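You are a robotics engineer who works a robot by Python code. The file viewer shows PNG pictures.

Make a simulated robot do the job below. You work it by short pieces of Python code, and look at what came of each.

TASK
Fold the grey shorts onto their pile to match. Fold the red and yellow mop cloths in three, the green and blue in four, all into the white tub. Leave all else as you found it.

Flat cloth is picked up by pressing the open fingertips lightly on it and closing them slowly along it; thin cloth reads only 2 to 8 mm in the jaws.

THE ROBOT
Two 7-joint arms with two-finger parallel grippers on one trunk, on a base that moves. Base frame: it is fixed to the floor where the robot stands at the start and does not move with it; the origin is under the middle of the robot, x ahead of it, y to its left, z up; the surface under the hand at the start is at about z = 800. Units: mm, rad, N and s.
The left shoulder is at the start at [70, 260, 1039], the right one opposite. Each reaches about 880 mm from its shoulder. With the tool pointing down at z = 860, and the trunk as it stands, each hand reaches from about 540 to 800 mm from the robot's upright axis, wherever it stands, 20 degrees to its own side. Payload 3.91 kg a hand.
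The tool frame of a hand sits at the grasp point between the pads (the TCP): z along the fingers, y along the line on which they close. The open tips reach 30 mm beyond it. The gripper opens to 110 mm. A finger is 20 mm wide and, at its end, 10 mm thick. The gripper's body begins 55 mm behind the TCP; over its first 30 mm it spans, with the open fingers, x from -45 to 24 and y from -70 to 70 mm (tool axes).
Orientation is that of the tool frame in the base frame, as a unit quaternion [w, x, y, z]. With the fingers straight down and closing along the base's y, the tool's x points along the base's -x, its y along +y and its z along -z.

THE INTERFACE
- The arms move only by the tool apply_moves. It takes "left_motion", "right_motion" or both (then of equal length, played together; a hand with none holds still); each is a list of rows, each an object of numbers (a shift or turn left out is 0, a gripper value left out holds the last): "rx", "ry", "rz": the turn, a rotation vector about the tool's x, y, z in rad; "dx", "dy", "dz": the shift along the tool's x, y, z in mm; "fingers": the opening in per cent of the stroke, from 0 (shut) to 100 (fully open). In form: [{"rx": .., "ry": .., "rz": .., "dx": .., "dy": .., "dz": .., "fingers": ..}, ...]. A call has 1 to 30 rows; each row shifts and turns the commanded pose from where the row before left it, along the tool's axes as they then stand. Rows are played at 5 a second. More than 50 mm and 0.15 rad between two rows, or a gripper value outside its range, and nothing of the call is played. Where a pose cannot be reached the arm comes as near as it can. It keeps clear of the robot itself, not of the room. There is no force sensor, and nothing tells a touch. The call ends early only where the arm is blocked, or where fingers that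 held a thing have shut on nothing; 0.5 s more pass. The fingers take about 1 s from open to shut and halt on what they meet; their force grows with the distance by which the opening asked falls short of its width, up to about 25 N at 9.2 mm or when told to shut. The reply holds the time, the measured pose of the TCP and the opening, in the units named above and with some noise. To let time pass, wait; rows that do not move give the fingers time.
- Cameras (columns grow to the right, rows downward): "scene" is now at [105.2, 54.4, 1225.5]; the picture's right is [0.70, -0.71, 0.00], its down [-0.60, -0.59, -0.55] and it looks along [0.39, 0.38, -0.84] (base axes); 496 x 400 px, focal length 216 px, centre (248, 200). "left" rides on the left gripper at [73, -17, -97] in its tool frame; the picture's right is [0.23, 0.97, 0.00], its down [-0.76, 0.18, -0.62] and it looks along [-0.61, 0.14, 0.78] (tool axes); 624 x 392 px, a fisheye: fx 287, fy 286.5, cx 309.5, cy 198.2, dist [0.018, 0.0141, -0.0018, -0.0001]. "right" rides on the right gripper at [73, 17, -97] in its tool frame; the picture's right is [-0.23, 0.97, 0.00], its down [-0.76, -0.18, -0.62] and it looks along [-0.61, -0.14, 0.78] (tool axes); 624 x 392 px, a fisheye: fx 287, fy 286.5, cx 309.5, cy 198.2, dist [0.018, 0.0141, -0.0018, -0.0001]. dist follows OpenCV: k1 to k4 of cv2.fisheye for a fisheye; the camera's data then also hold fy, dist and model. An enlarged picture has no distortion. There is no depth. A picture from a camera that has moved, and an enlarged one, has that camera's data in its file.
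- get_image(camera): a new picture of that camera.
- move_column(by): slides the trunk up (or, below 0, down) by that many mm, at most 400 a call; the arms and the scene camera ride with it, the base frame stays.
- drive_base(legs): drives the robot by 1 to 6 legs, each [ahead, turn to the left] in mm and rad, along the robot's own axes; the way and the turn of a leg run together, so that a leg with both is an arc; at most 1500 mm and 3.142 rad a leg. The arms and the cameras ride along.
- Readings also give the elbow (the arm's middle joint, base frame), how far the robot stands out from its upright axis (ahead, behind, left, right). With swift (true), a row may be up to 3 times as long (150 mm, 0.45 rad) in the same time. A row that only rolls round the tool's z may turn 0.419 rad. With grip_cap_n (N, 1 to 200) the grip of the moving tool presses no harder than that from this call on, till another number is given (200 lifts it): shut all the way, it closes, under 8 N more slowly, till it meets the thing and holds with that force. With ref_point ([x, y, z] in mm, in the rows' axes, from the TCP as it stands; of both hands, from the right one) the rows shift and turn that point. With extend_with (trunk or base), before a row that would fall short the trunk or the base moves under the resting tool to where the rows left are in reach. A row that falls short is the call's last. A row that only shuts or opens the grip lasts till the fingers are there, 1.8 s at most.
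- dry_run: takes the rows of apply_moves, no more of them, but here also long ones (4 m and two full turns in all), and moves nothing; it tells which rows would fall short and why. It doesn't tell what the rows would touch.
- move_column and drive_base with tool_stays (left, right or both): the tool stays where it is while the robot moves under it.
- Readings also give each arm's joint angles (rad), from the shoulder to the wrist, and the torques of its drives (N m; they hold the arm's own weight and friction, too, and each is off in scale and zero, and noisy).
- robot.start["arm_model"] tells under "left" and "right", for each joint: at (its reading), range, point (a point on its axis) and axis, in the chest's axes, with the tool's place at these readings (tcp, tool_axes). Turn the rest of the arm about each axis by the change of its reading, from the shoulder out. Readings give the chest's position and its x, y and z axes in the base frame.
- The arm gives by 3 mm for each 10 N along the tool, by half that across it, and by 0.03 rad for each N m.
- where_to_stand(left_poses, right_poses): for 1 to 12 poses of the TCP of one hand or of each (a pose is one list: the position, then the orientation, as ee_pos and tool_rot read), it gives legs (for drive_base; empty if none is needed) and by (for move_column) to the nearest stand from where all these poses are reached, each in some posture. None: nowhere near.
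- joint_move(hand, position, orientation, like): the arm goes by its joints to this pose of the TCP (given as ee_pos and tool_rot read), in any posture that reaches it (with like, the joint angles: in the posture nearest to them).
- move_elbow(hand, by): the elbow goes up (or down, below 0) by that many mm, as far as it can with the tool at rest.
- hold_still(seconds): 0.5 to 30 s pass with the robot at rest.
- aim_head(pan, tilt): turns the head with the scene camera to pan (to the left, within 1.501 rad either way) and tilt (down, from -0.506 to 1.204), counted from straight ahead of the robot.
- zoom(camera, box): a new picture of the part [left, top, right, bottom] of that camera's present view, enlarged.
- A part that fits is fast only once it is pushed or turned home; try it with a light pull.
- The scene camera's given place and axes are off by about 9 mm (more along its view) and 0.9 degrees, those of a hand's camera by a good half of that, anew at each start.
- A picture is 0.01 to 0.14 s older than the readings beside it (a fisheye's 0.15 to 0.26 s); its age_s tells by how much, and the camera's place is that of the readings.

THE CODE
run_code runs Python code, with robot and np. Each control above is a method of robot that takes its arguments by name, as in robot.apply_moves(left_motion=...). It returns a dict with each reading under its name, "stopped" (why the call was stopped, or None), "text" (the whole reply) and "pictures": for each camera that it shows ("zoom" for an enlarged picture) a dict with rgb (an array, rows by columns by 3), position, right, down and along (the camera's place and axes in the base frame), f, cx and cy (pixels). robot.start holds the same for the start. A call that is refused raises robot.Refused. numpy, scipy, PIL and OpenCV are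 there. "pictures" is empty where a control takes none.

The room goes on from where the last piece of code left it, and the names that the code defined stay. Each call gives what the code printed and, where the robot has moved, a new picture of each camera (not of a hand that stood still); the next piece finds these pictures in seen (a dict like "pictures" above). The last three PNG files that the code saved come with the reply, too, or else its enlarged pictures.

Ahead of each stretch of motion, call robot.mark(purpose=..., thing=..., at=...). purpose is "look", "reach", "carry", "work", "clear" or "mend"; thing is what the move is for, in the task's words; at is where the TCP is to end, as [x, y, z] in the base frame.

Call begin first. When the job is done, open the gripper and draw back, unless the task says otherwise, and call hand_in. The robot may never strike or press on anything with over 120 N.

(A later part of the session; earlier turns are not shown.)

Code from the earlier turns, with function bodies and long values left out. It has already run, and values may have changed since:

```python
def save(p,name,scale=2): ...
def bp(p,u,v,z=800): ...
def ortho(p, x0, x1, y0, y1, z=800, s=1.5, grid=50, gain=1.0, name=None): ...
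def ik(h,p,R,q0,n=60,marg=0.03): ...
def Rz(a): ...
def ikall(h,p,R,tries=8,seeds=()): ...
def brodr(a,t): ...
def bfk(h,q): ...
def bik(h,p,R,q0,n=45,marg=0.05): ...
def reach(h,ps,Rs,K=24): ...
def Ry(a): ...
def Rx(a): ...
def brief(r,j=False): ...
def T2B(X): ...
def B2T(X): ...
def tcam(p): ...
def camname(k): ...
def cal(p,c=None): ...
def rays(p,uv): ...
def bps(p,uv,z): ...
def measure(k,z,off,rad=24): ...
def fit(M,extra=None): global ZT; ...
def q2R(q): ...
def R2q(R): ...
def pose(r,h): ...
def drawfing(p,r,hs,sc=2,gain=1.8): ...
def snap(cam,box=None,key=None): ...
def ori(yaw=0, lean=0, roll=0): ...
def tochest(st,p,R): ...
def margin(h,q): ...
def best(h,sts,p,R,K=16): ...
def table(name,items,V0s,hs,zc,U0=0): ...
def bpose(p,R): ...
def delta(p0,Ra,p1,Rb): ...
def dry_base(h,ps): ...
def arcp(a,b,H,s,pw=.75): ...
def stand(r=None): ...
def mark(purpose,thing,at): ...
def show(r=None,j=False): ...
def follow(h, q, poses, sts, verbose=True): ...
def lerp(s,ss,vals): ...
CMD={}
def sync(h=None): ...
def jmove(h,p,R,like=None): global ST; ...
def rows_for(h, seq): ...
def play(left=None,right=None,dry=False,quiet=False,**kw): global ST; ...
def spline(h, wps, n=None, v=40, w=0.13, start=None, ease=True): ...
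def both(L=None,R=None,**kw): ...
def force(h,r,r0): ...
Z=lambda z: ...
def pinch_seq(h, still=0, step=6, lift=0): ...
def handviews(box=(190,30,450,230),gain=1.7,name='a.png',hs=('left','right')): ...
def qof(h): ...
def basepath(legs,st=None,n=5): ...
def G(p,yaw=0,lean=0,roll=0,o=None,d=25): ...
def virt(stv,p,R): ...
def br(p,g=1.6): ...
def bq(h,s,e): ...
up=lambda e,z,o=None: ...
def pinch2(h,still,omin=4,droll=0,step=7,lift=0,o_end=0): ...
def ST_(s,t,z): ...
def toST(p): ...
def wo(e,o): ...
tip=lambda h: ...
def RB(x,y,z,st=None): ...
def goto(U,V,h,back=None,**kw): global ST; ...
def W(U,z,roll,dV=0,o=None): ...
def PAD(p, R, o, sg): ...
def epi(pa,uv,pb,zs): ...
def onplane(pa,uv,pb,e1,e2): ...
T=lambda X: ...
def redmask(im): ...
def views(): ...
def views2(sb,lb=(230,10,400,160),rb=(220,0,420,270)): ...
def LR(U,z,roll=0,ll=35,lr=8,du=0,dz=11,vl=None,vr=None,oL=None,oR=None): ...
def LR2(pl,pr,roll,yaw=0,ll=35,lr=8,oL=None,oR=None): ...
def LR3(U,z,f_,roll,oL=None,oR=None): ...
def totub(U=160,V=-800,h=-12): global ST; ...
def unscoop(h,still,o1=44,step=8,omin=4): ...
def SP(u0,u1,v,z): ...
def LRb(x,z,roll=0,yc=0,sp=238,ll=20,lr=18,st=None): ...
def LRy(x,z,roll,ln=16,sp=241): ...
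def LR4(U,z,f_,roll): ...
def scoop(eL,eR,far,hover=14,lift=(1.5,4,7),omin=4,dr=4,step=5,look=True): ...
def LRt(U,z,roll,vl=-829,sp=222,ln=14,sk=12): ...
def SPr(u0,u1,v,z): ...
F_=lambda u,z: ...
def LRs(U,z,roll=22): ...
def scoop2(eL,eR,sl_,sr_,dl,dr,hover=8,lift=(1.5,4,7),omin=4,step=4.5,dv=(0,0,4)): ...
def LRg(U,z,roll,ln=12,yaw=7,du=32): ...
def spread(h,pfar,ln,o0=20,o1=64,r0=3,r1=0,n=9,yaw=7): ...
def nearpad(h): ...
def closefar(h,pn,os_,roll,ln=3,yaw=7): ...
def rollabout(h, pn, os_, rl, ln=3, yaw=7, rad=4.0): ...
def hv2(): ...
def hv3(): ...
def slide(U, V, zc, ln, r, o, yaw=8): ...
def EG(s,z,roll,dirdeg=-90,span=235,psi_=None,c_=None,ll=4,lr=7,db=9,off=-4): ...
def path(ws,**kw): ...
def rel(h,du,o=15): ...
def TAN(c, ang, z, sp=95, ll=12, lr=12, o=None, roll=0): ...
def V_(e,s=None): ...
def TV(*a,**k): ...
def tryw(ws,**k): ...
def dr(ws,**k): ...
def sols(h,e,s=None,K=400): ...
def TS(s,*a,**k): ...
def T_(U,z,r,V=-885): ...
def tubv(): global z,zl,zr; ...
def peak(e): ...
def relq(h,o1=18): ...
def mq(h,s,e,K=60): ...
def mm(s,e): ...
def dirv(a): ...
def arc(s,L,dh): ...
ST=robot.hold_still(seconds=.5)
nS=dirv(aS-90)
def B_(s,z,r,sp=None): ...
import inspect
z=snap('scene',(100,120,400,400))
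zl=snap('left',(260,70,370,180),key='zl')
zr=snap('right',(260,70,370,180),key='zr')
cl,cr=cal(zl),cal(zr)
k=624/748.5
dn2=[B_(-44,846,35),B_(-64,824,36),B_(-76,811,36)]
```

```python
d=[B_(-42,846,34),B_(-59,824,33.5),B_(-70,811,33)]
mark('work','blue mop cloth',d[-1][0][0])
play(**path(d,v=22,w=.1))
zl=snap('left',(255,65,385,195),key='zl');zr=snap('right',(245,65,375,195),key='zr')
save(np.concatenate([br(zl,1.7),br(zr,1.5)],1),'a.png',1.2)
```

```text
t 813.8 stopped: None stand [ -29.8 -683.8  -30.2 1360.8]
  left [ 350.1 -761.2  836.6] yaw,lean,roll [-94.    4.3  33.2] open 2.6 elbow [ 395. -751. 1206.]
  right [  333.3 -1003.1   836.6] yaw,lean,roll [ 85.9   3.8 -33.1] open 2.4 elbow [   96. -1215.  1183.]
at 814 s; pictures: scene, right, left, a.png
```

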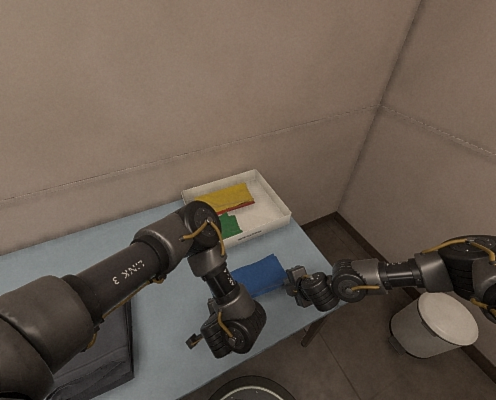

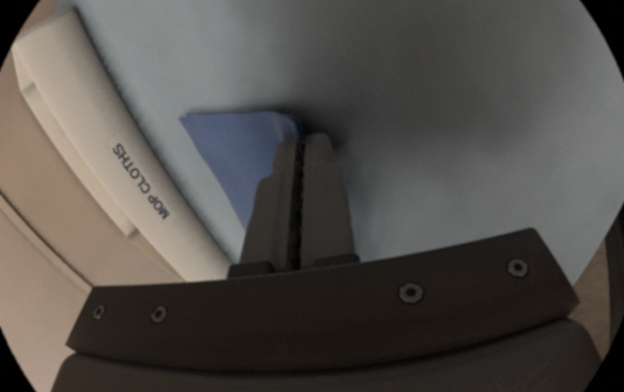

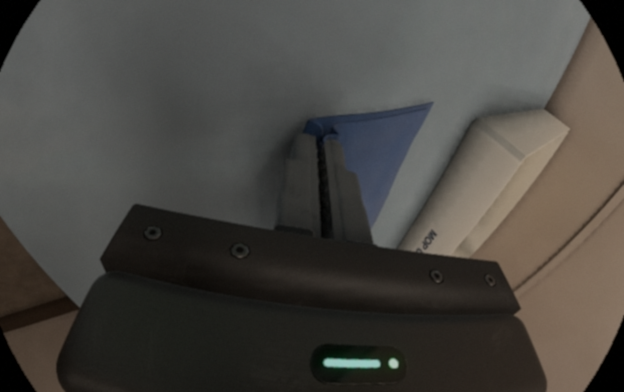

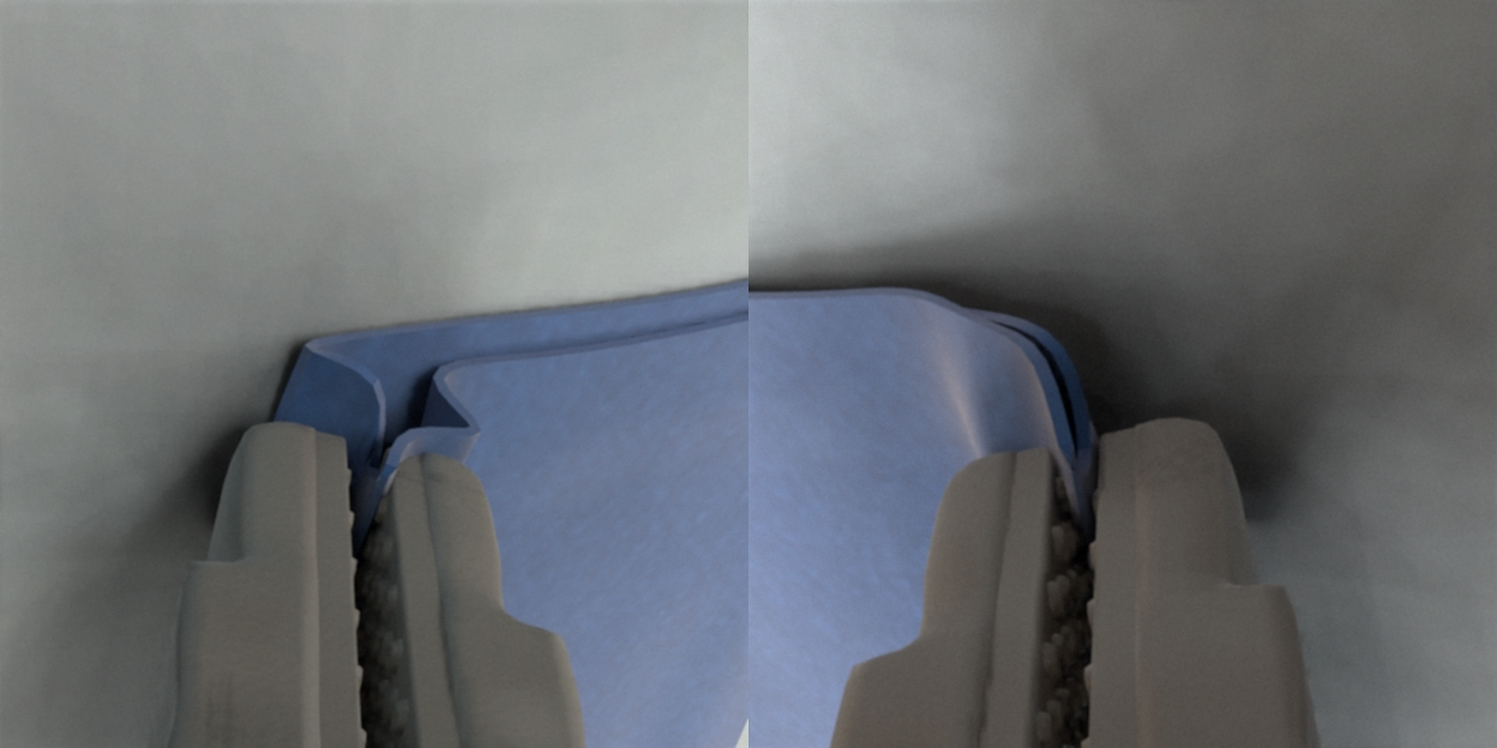

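```python
for s,r in ((-84,32),(-84,30),(-84,28),(-84,26)):
    d=[B_(-77,812,(33+r)/2),B_(s,812,r)]
    ok=tryw(d)
    print(s,r,ok)
    if ok:break
play(**path(d,v=12,w=.06))
zl=snap('left',(255,65,385,195),key='zl');zr=snap('right',(245,65,375,195),key='zr')
save(np.concatenate([br(zl,1.7),br(zr,1.5)],1),'a.png',1.2)
```

```text
2 every row is in reach
-84 32 True
t 814.7 stopped: None stand [ -30.  -684.   -30.2 1360.8]
  left [ 336.1 -759.8  837.8] yaw,lean,roll [-94.1   4.   32.4] open 2.6 elbow [ 387. -755. 1203.]
  right [  319.4 -1001.3   838.5] yaw,lean,roll [ 85.9   3.8 -32. ] open 2.4 elbow [   91. -1220.  1183.]
at 815 s; pictures: scene, right, left, a.png
```

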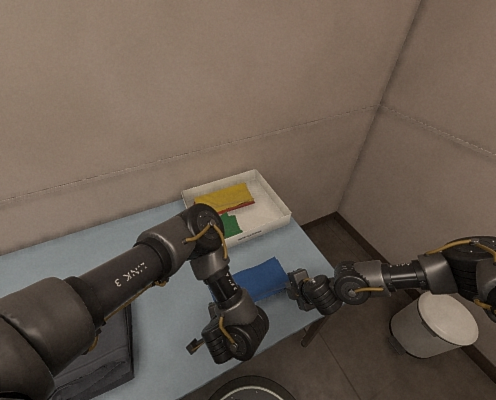

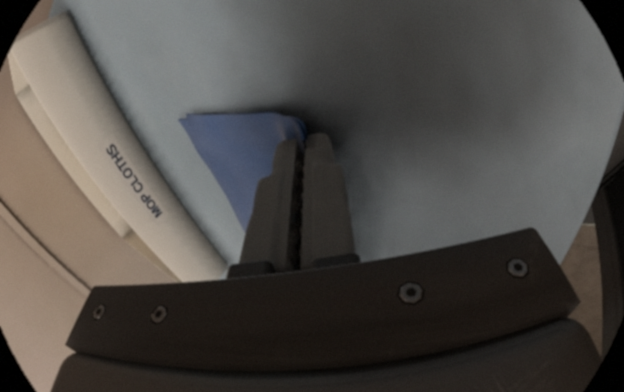

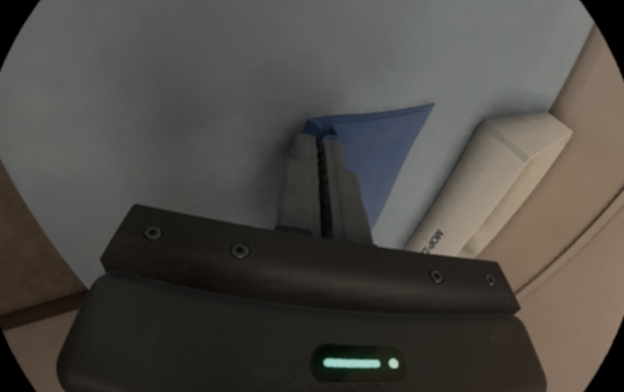

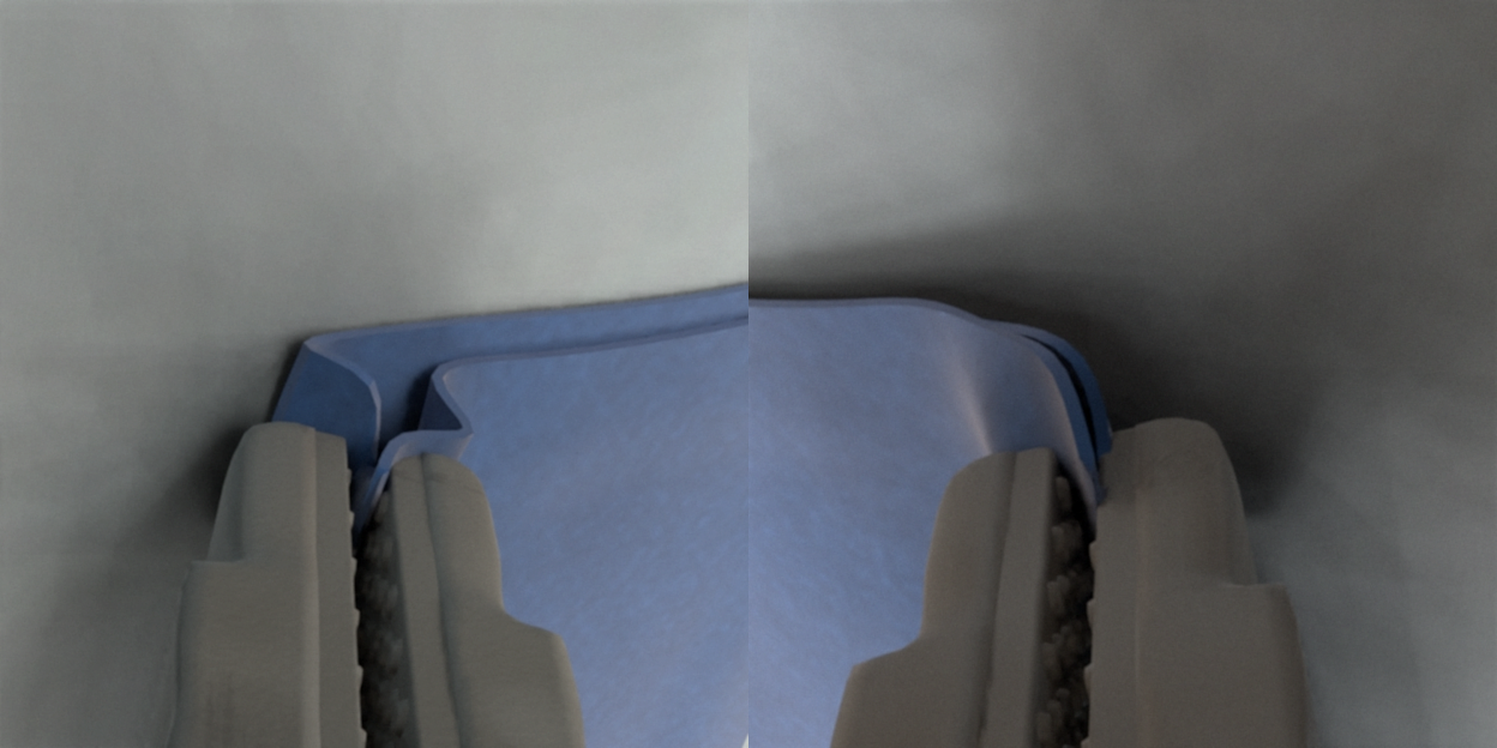

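```python
def rel3(h,o=15):
    p,R=CMD[h];sg=1 if h=='left' else -1;u=np.array([nS[0],nS[1],0]);y=R[:,1]*sg
    i=0 if h=='left' else 1
    q=p+y*6.5
    t0=q+30*R[:,2]
    def E(du,dz,r):
        Rr=B_(-84,812,r)[i][1];return (t0+u*du+Z(dz)-30*Rr[:,2],Rr,o)
    return [(p+y*4,R,10.),(q,R,o),E(-5,0,31),E(-11,1,30),E(-17,3,28),E(-22,9,26),E(-24,24,22)]
rl,rr=rel3('left'),rel3('right')
print(CMD['left'][1][:,1], -CMD['right'][1][:,1])
print(play(left=rl,right=rr,dry=True))
```

```text
[ 0.84598229 -0.05915684  0.52991926] [ 0.84598229 -0.05915684  0.52991926]
dry: every row is in reach
True
at 815 s; pictures: scene
```

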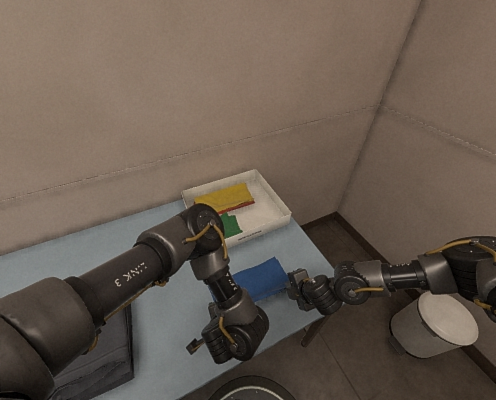

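```python
mark('clear','blue mop cloth',rl[-1][0])
play(left=rl,right=rr)
zl=snap('left',(270,30,450,210),key='zl');zr=snap('right',(160,30,340,210),key='zr')
save(np.concatenate([br(zl,1.7),br(zr,1.5)],1),'a.png',1.2)
```

```text
t 816.6 stopped: None stand [ -29.2 -683.4  -30.2 1360.9]
  left [ 323.1 -758.7  867.8] yaw,lean,roll [-93.9   4.1  22.2] open 14.6 elbow [ 429. -734. 1240.]
  right [  306.  -1000.8   867.7] yaw,lean,roll [ 85.8   3.8 -22.2] open 14.4 elbow [  114. -1220.  1214.]
at 817 s; pictures: scene, right, left, a.png
```

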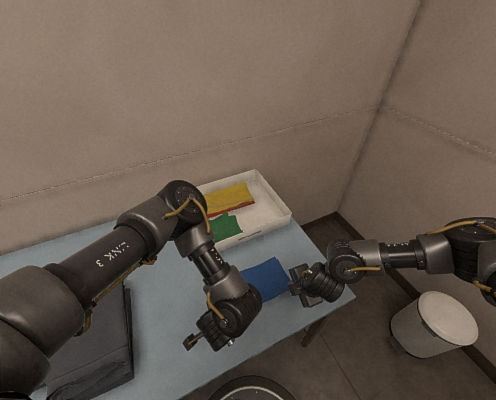

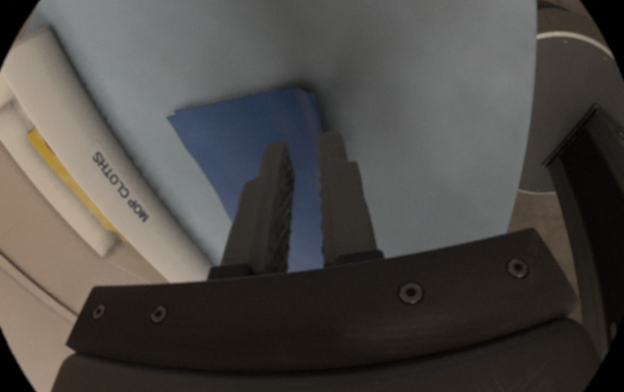

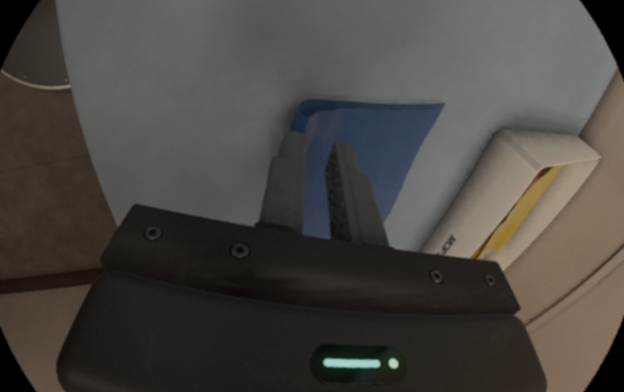

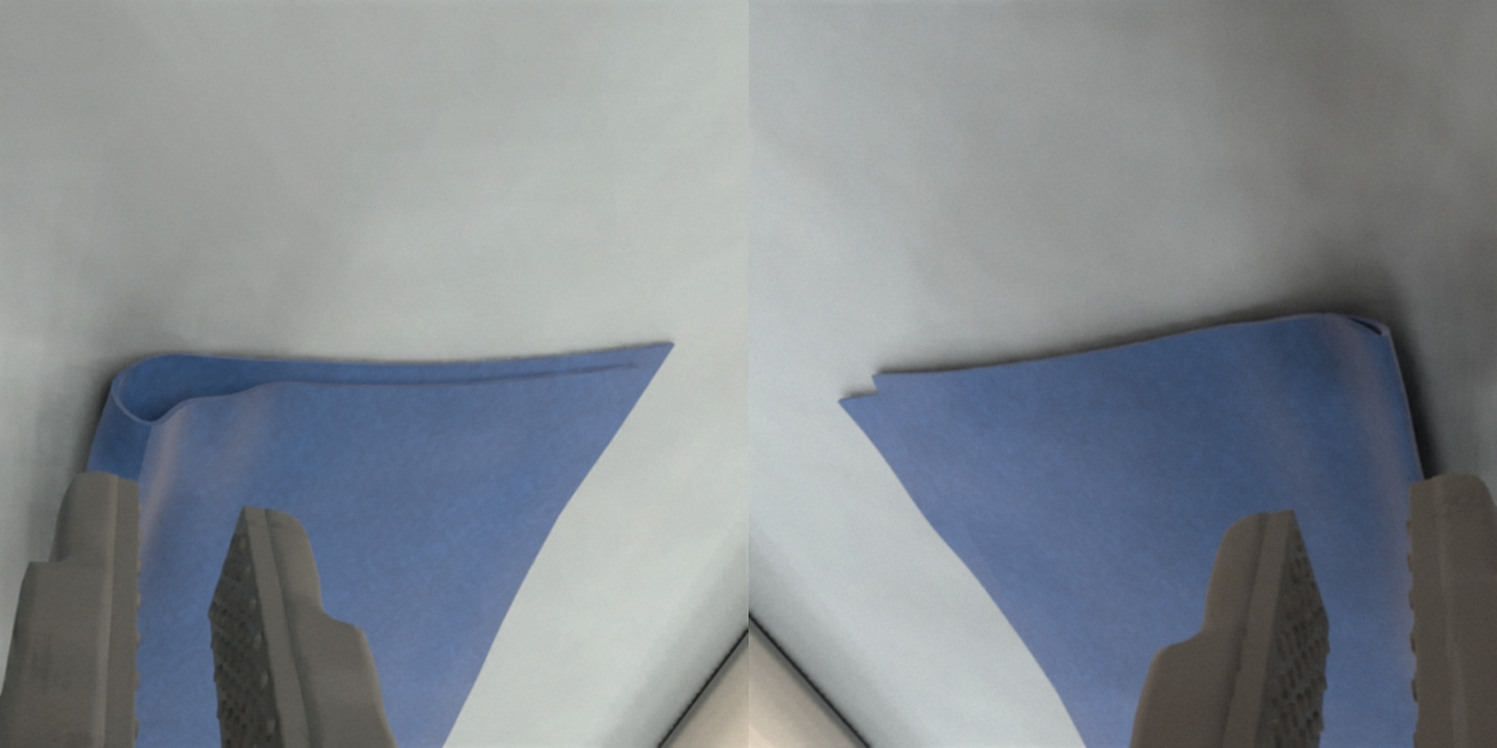

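```python
cl,cr=cal(zl),cal(zr)
k=624/748.5
P={}
for nm,c,pts in (('L',cl,dict(farlow=(672,343,801),farup=(637,366,803),fold=(113,388,809),foldb=(150,356,802),mid=(400,361,801))),('R',cr,dict(farup=(875-748,374,803),farlow=(840-748,400,801),fold=(1388-748,328,807),foldb=(1330-748,314,807),mid=(1100-748,344,803)))):
    for kk,(x,y,zz) in pts.items():
        P[nm+kk]=bp(c,x*k,y*k,zz);print(nm,kk,np.round(P[nm+kk],1))
pl=snap('left',(0,0,624,392),key='pl')
ortho(cal(seen['left']),280,520,-1060,-700,802,s=2.2,grid=20,gain=1.6,name='ol.png')
ortho(cal(seen['right']),280,520,-1060,-700,802,s=2.2,grid=20,gain=1.6,name='or.png')
z=snap('scene',(200,220,320,340));ortho(cal(z),280,520,-1060,-700,802,s=2.2,grid=20,gain=1.5,name='o.png')
```

```text
L farlow [ 467.1 -743.2  801. ]
L farup [ 457.9 -747.5  803. ]
L fold [ 335.5 -748.3  809. ]
L foldb [ 344.4 -746.2  802. ]
L mid [ 397.4 -747.4  801. ]
R farup [  440.6 -1022.5   803. ]
R farlow [  459.1 -1017.6   801. ]
R fold [  322.1 -1018.1   807. ]
R foldb [  330.9 -1021.4   807. ]
R mid [  380.2 -1021.2   803. ]
Traceback (most recent call last):
  File "code296", line 9, in <module>
    ortho(cal(seen['left']),280,520,-1060,-700,802,s=2.2,grid=20,gain=1.6,name='ol.png')
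          ~~~^^^^^^^^^^^^^^
  File "code12", line 7, in cal
    c=CAL[p['cam']] if c is None else c
          ~^^^^^^^
KeyError: 'cam'
at 817 s; pictures: 1290_zoom.png
```

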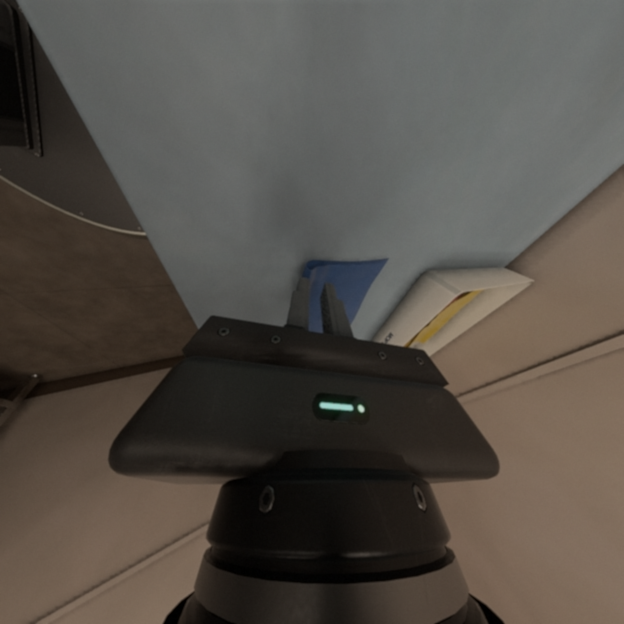

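```python
zl2=snap('left',(250,60,470,280),key='zl2');zr2=snap('right',(140,60,360,280),key='zr2')
ortho(cal(zl2),280,520,-1060,-700,802,s=2.2,grid=20,gain=1.6,name='ol.png')
ortho(cal(zr2),280,520,-1060,-700,802,s=2.2,grid=20,gain=1.6,name='or.png')
z=snap('scene',(200,220,320,340));ortho(cal(z),280,520,-1060,-700,802,s=2.2,grid=20,gain=1.5,name='o.png')
```

```text
at 817 s; pictures: ol.png, or.png, o.png
```

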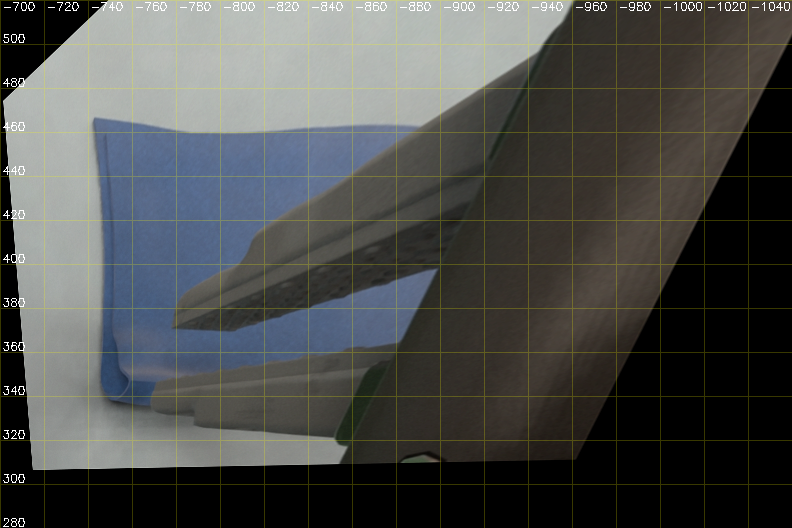

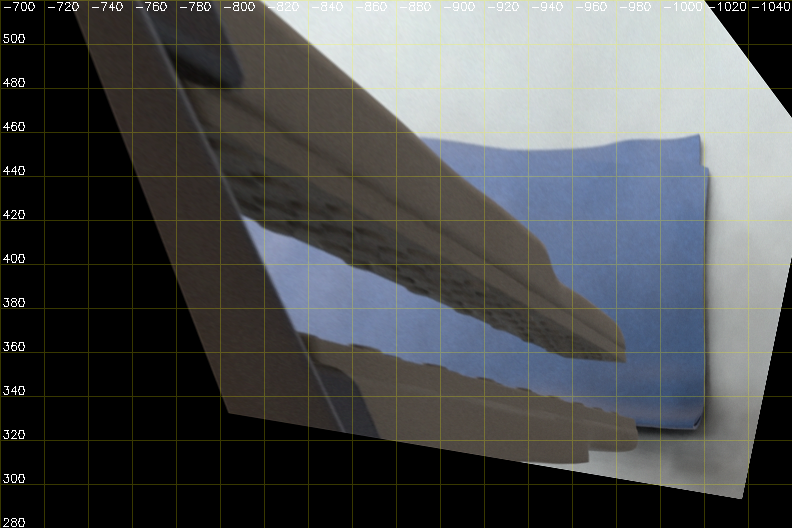

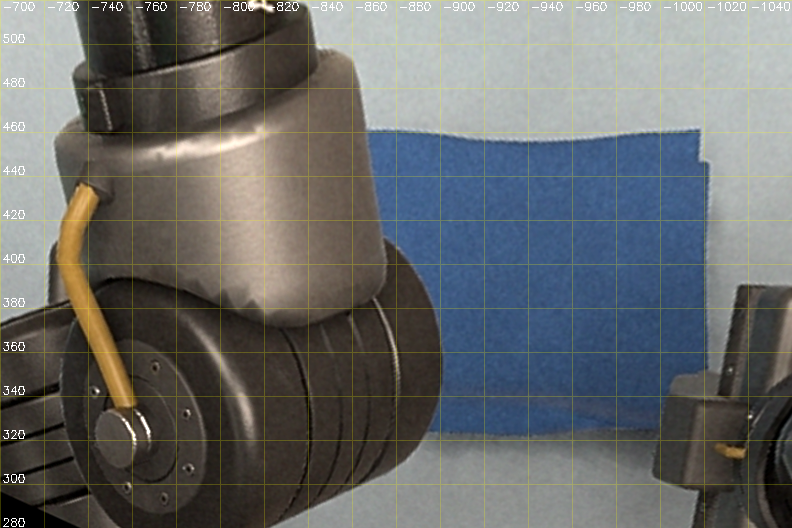

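```python
import linecache
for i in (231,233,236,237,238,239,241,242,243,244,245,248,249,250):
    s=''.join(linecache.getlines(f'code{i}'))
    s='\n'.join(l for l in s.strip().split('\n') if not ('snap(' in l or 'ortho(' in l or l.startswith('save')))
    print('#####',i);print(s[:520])
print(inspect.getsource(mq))
st=stand();print(st)
c2=np.array([391.,-888])
for L,dh in((0,0),(50,0),(100,0),(100,5),(140,5),(160,8)):
    s=arc(st,L,dh)
    print(L,dh,np.round(s,0),[mm(s,TAN(c2,-1,801,88,ll,lr,42)) for ll,lr in((10,13),(8,15))])
```

```text
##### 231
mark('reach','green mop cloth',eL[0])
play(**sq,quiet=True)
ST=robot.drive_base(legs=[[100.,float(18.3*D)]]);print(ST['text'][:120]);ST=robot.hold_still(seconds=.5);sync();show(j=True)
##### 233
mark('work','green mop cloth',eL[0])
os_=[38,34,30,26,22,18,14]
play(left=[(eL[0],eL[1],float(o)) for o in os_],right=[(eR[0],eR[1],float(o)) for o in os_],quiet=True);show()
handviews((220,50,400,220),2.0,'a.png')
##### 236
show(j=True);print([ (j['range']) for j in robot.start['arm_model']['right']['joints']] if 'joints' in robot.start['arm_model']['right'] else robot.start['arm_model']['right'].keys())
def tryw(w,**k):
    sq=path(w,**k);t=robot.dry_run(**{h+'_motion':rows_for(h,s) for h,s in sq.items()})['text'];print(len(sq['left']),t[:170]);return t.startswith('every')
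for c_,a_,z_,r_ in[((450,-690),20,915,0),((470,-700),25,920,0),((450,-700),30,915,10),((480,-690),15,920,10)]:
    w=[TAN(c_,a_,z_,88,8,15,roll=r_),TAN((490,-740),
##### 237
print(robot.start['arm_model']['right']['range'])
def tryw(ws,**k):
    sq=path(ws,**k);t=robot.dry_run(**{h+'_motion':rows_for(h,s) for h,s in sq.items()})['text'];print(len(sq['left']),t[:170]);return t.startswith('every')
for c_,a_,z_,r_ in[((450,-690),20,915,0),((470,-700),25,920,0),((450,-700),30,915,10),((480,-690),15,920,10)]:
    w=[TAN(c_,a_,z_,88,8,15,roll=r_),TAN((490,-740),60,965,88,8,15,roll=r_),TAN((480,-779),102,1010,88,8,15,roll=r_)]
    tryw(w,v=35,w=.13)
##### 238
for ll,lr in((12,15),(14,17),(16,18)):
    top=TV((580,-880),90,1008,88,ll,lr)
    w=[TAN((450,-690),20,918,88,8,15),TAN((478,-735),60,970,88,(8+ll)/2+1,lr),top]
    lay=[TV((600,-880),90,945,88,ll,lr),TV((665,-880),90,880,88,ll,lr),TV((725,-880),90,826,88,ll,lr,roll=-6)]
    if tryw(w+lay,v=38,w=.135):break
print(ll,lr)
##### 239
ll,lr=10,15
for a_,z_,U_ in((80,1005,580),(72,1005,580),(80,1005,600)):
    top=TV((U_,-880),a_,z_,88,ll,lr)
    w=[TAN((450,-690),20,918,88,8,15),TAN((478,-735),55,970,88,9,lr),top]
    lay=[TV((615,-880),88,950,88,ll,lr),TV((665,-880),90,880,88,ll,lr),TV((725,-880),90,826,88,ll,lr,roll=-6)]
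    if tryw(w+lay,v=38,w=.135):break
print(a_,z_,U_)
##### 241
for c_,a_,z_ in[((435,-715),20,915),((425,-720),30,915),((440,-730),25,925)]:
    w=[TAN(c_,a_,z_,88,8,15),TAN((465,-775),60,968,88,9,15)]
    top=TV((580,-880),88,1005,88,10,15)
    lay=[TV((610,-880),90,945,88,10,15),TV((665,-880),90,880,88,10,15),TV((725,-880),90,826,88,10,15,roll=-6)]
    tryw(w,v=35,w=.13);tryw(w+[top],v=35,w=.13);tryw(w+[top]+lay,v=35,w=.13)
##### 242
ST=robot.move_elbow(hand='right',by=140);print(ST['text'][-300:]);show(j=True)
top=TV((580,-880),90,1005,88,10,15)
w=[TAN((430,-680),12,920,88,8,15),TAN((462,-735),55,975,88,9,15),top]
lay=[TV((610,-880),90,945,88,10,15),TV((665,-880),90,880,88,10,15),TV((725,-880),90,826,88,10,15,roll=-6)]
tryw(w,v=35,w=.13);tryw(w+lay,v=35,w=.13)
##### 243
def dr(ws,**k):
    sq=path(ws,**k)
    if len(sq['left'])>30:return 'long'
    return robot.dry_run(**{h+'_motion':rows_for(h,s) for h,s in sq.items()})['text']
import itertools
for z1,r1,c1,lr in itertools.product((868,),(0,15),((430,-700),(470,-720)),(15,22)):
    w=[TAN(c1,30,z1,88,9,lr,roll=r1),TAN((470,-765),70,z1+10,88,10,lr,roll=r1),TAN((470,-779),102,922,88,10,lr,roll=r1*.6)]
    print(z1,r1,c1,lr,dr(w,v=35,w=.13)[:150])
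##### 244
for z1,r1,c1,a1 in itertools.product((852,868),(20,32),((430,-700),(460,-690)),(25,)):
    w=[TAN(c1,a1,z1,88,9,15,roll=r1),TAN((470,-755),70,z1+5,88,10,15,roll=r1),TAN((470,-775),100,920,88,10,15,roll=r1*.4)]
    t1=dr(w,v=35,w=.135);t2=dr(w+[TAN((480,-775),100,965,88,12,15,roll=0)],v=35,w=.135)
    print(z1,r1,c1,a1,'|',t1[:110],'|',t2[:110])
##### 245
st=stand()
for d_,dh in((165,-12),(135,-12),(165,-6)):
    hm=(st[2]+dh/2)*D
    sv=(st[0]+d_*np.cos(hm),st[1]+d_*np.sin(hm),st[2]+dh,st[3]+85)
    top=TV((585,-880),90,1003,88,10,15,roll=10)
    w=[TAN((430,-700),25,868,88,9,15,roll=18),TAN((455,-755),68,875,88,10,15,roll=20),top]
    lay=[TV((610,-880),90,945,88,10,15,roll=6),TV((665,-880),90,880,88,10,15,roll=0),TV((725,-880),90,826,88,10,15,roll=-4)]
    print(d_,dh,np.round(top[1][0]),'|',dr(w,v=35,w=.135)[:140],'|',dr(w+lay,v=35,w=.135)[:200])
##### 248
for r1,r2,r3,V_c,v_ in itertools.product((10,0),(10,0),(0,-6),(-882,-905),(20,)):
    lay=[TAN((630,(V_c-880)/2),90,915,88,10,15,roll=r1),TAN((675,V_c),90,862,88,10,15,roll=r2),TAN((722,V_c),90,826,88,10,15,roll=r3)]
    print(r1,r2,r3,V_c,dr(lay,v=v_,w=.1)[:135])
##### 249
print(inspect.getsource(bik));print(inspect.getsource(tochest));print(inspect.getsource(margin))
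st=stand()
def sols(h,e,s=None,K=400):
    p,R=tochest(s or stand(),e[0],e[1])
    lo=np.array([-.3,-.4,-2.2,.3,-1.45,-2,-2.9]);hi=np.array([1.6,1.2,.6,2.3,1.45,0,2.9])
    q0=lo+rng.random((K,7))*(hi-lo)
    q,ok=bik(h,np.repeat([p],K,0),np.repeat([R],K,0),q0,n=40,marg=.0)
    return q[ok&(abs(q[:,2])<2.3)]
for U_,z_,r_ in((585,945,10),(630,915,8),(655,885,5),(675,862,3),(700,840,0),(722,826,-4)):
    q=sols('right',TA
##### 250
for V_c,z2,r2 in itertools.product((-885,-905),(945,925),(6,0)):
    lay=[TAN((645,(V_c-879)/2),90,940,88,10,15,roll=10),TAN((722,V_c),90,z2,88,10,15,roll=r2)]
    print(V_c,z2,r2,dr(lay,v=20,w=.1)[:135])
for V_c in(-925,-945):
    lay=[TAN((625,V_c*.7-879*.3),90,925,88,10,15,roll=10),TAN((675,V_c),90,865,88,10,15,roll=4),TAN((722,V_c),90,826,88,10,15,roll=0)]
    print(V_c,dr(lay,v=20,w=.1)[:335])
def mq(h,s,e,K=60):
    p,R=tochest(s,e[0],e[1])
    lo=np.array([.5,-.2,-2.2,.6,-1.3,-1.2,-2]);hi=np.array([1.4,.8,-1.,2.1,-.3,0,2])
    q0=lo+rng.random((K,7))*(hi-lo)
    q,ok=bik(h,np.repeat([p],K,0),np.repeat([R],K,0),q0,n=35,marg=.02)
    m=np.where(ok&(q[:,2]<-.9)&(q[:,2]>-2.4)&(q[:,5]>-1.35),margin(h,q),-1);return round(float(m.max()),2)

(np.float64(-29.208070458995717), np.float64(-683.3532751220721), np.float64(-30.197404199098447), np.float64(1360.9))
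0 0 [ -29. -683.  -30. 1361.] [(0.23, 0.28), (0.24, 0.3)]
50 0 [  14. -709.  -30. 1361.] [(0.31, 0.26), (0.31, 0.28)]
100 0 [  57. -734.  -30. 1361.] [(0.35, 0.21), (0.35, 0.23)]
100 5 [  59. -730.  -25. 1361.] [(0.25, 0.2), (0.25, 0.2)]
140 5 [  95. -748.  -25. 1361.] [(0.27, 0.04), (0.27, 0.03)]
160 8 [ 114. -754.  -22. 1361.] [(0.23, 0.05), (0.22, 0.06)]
at 817 s; pictures: none, as the robot has not moved
```

```python
ps=cal(snap('scene'))
print('room corner',np.round(bp(ps,337,215,0)),'wall base',np.round(bp(ps,400,280,0)),np.round(bp(ps,480,368,0)))
LAY=[(832,972,28),(796,926,36),(757,882,41),(724,846,41),(666,828,21),(617,820,8)]
for nm,s0 in (('a',arc(st,215,8)),('b',arc(st,200,4)),('c',(165,-800,-22,0)),('d',(175,-812,-17,0)),('e',arc(st,235,13))):
  for zc in (1360,1420):
    s=(s0[0],s0[1],s0[2],zc)
    for V in(-1048,):
        print(nm,np.round(s),V,[mm(s,T_(U,z,r,V)) for U,z,r in LAY])
```

```text
room corner [  978. -2038.     0.] wall base [  288. -2030.     0.] [ -261. -1996.     0.]
a [ 164. -778.  -22. 1360.] -1048 [(0.25, 0.31), (0.28, 0.5), (0.3, 0.6), (0.28, 0.64), (0.21, 0.61), (0.19, 0.57)]
a [ 164. -778.  -22. 1420.] -1048 [(0.23, 0.22), (0.26, 0.43), (0.25, 0.52), (0.21, 0.55), (0.2, 0.53), (0.16, 0.5)]
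b [ 147. -778.  -26. 1360.] -1048 [(0.34, 0.05), (0.36, 0.32), (0.38, 0.45), (0.36, 0.5), (0.3, 0.46), (0.27, 0.43)]
b [ 147. -778.  -26. 1420.] -1048 [(0.32, -1.0), (0.35, 0.21), (0.33, 0.35), (0.29, 0.39), (0.27, 0.37), (0.24, 0.33)]
c [ 165 -800  -22 1360] -1048 [(0.3, 0.3), (0.33, 0.48), (0.35, 0.58), (0.33, 0.62), (0.26, 0.59), (0.24, 0.55)]
c [ 165 -800  -22 1420] -1048 [(0.29, 0.22), (0.32, 0.42), (0.31, 0.51), (0.27, 0.54), (0.25, 0.52), (0.22, 0.49)]
d [ 175 -812  -17 1360] -1048 [(0.21, 0.49), (0.25, 0.63), (0.28, 0.71), (0.27, 0.74), (0.2, 0.71), (0.17, 0.66)]
d [ 175 -812  -17 1420] -1048 [(0.2, 0.44), (0.25, 0.57), (0.24, 0.64), (0.21, 0.66), (0.19, 0.65), (0.15, 0.62)]
e [ 186. -778.  -17. 1360.] -1048 [(0.12, 0.56), (0.17, 0.7), (0.19, 0.78), (0.18, 0.81), (0.12, 0.78), (0.08, 0.68)]
e [ 186. -778.  -17. 1420.] -1048 [(0.11, 0.51), (0.16, 0.64), (0.14, 0.71), (0.11, 0.73), (0.1, 0.71), (0.06, 0.68)]
at 817 s; pictures: none, as the robot has not moved
```

```python
c2=np.array([391.,-888]);a2=-1.
eL,eR=TAN(c2,a2,801.3,88,9,14,42)
ap=[TAN((350,-882),62,856,200,6,8,o=26,roll=14),TAN((380,-886),22,852,130,8,12,o=40,roll=4),TAN(c2,a2,836,88,9,14,42)]
print(tip('left'),tip('right'))
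tryw(ap,v=35,w=.13)
tryw(ap+[(eL,eR)],v=35,w=.13)
sT=arc(st,208,7.5);print(np.round(sT,1))
top=TS(sT,(720,-1010),90,985,88,10,15,roll=22);print(np.round(top[0][0]),np.round(top[1][0]))
lift=[TAN(c2,a2,870,88,9,14),TAN((400,-900),5,925,88,9,14,roll=6),TAN((440,-945),40,965,88,10,15,roll=16),top]
# long dry run, coarse rows
def drl(ws):
    return robot.dry_run(left_motion=rows_for('left',[w[0] for w in ws]),right_motion=rows_for('right',[w[1] for w in ws]))['text']
print(drl(ap+[(eL,eR)]+lift))
print([mm(st,e) for e in lift])
```

```text
[ 334.08299655 -761.85456067  839.44447522] [ 317.44093841 -999.84707998  839.44447522]
15 every row is in reach
16 every row is in reach
[ 156.9 -775.9  -22.7 1360.9]
[ 494. -939. 1012.] [  481. -1039.  1012.]
every row is in reach
[(0.29, 0.24), (0.39, 0.17), (0.47, 0.32), (0.29, 0.51)]
at 817 s; pictures: scene
```

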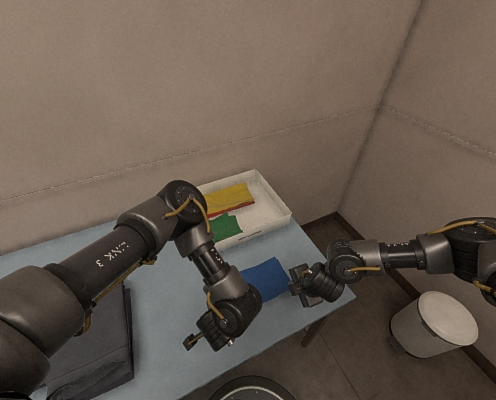

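```python
mark('reach','blue mop cloth',eL[0])
play(**path(ap,v=35,w=.13),quiet=True);show(j=True)
pl=cal(snap('left'));pr=cal(snap('right'))
o1=ortho(pl,290,500,-1050,-720,803,s=2.3,grid=20,gain=1.8);o2=ortho(pr,290,500,-1050,-720,803,s=2.3,grid=20,gain=1.7)
save(np.concatenate([o1,o2],0),'o.png',1.1)
```

```text
t 820.1 stopped: None stand [ -29.8 -683.9  -30.2 1360.1]
  left [ 439.8 -888.7  865.9] yaw,lean,roll [179.    9.2  -0.2] open 40.8 elbow [ 467. -703. 1277.]
     q [1.4, -0.005, -2.25, 1.194, -0.845, 0.227, 0.229] tau [23.65, -0.79, 6.54, -0.7, 0.14, 0.03, 0.04]
  right [ 339.4 -886.9  865.5] yaw,lean,roll [-1.1 14.  -0.3] open 42.2 elbow [  180. -1103.  1160.]
     q [1.026, 0.072, -1.679, 1.578, -1.246, -0.744, 2.449] tau [18.54, -3.7, 6.26, 4.24, 0.19, -0.21, -0.09]
at 820 s; pictures: scene, right, left, o.png
```

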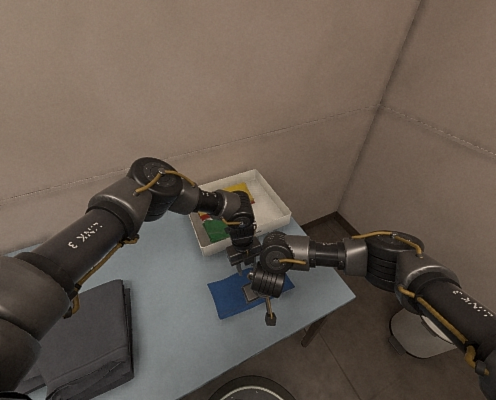

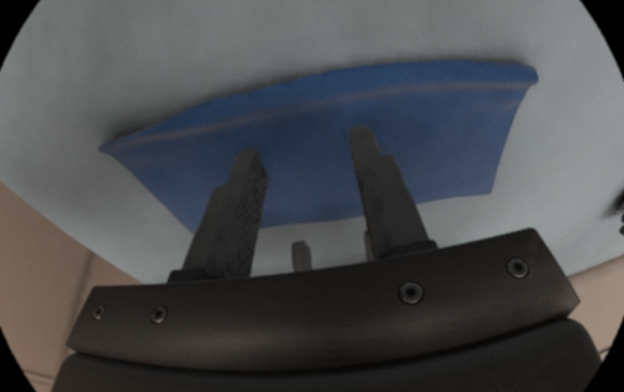

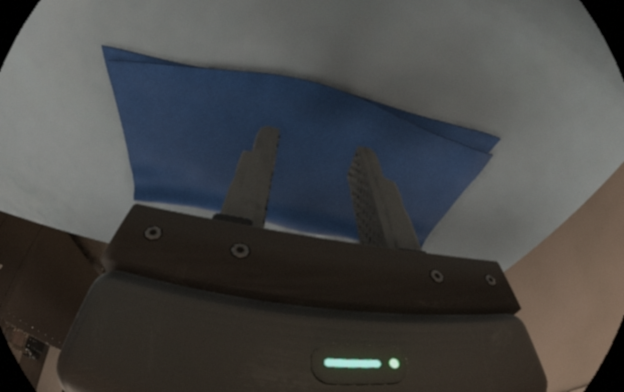

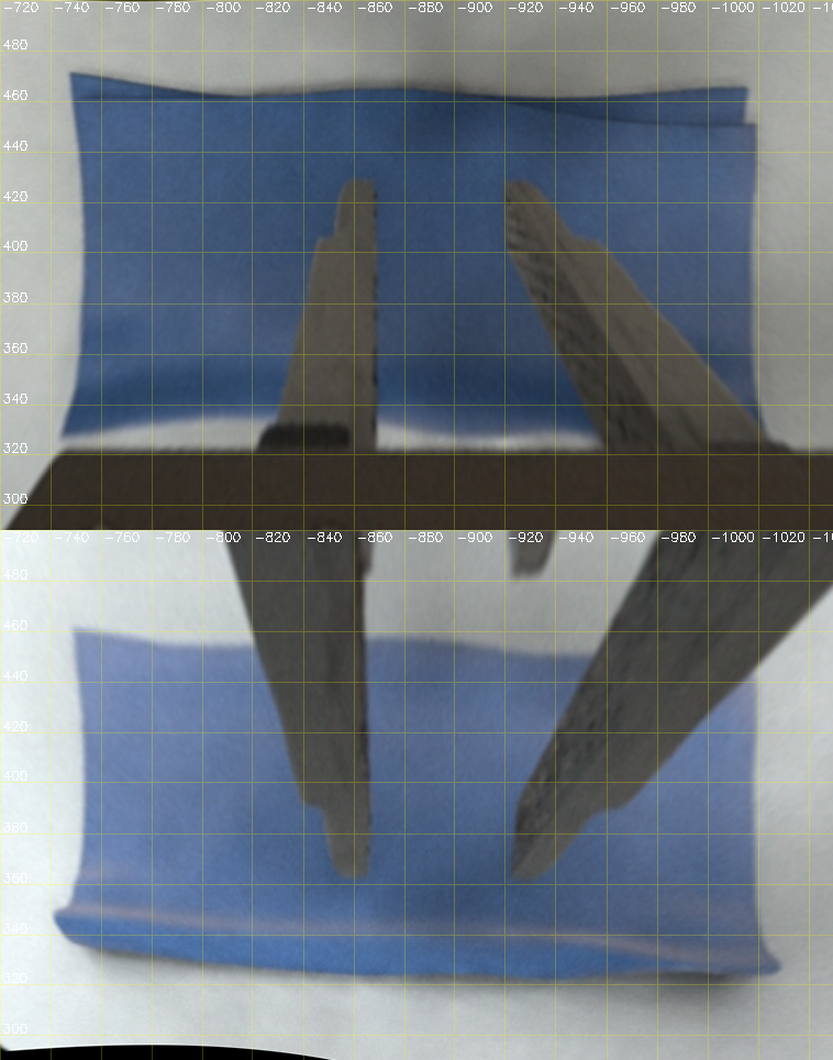

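```python
c2=np.array([394.,-888.3])
eL,eR=TAN(c2,a2,801.3,88,9,14,42);eL=up(eL,.5)
sq=both([up(eL,13),eL],[up(eR,13),eR],v=13)
if play(**sq,dry=True):
    play(**sq,quiet=True);print('press',[round(float(pose(ST,h)[0][2]-CMD[h][0][2]),1) for h in('left','right')])
    handviews((200,50,420,230),1.8,'a.png')
```

```text
dry: every row is in reach
press [3.6, 2.5]
at 821 s; pictures: scene, right, left, a.png
```

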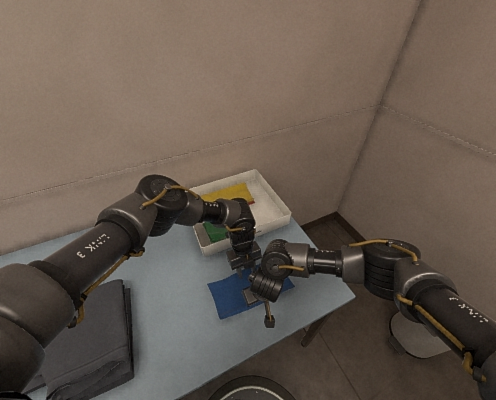

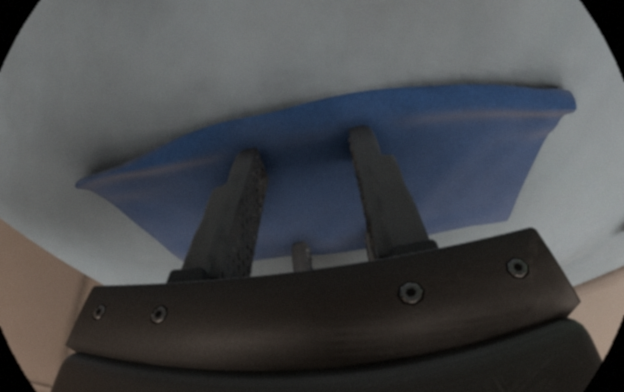

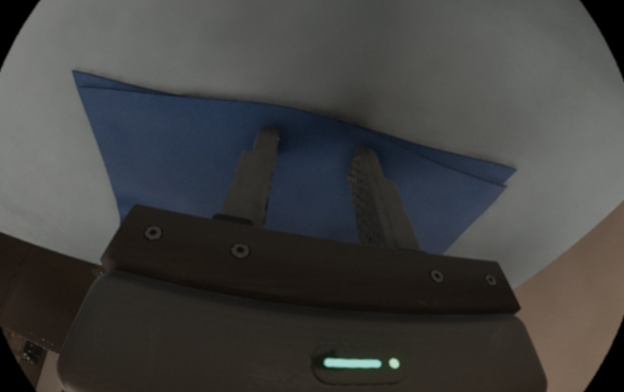

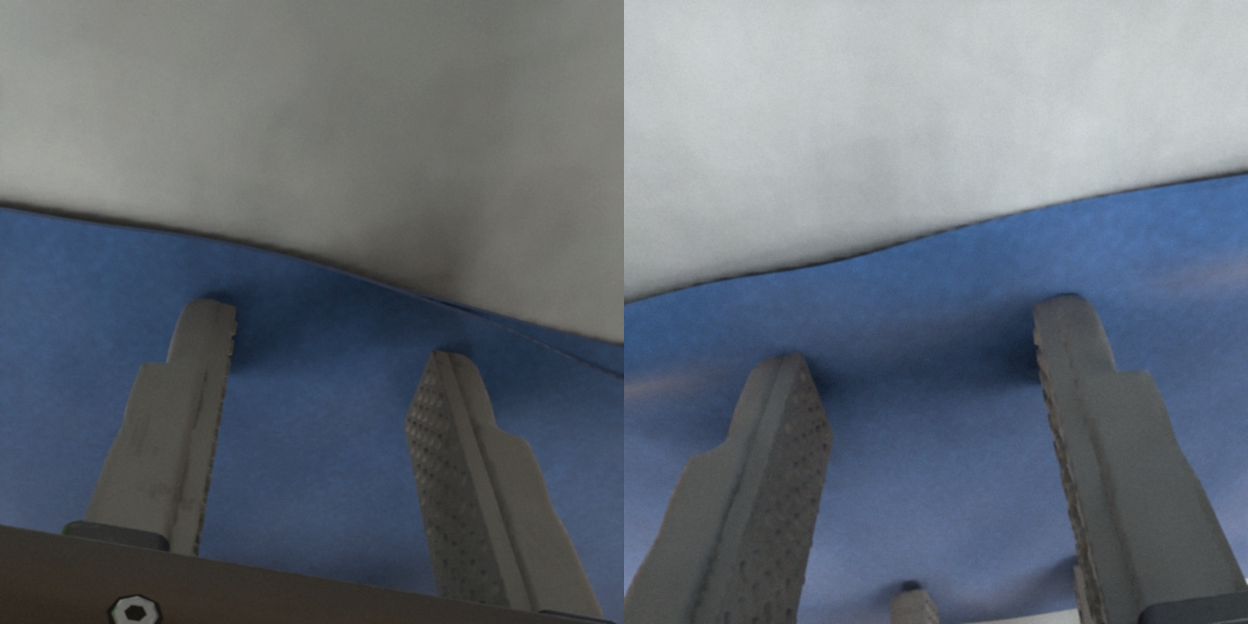

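```python
mark('work','blue mop cloth',eL[0])
os_=[38,34,30,26,22,18,14]
play(left=[(eL[0],eL[1],float(o)) for o in os_],right=[(eR[0]-Z(.5),eR[1],float(o)) for o in os_],quiet=True);show()
print('press',[round(float(pose(ST,h)[0][2]-CMD[h][0][2]),1) for h in('left','right')])
handviews((220,50,400,220),2.0,'a.png')
pl=cal(snap('left'));pr=cal(snap('right'))
o1=ortho(pl,290,500,-1050,-720,803,s=2.3,grid=20,gain=1.8);o2=ortho(pr,290,500,-1050,-720,803,s=2.3,grid=20,gain=1.7)
save(np.concatenate([o1,o2],0),'o.png',1.1)
```

```text
t 829.6 stopped: None stand [ -31.  -683.   -30.2 1360.6]
  left [ 442.5 -889.7  835. ] yaw,lean,roll [ 1.789e+02  8.700e+00 -1.000e-01] open 14.2 elbow [ 454. -704. 1242.]
  right [ 343.3 -886.8  832.8] yaw,lean,roll [-1.1 14.1 -0. ] open 12.5 elbow [  173. -1098.  1148.]
press [3.6, 2.9]
at 830 s; pictures: scene, right, left, a.png, o.png
```

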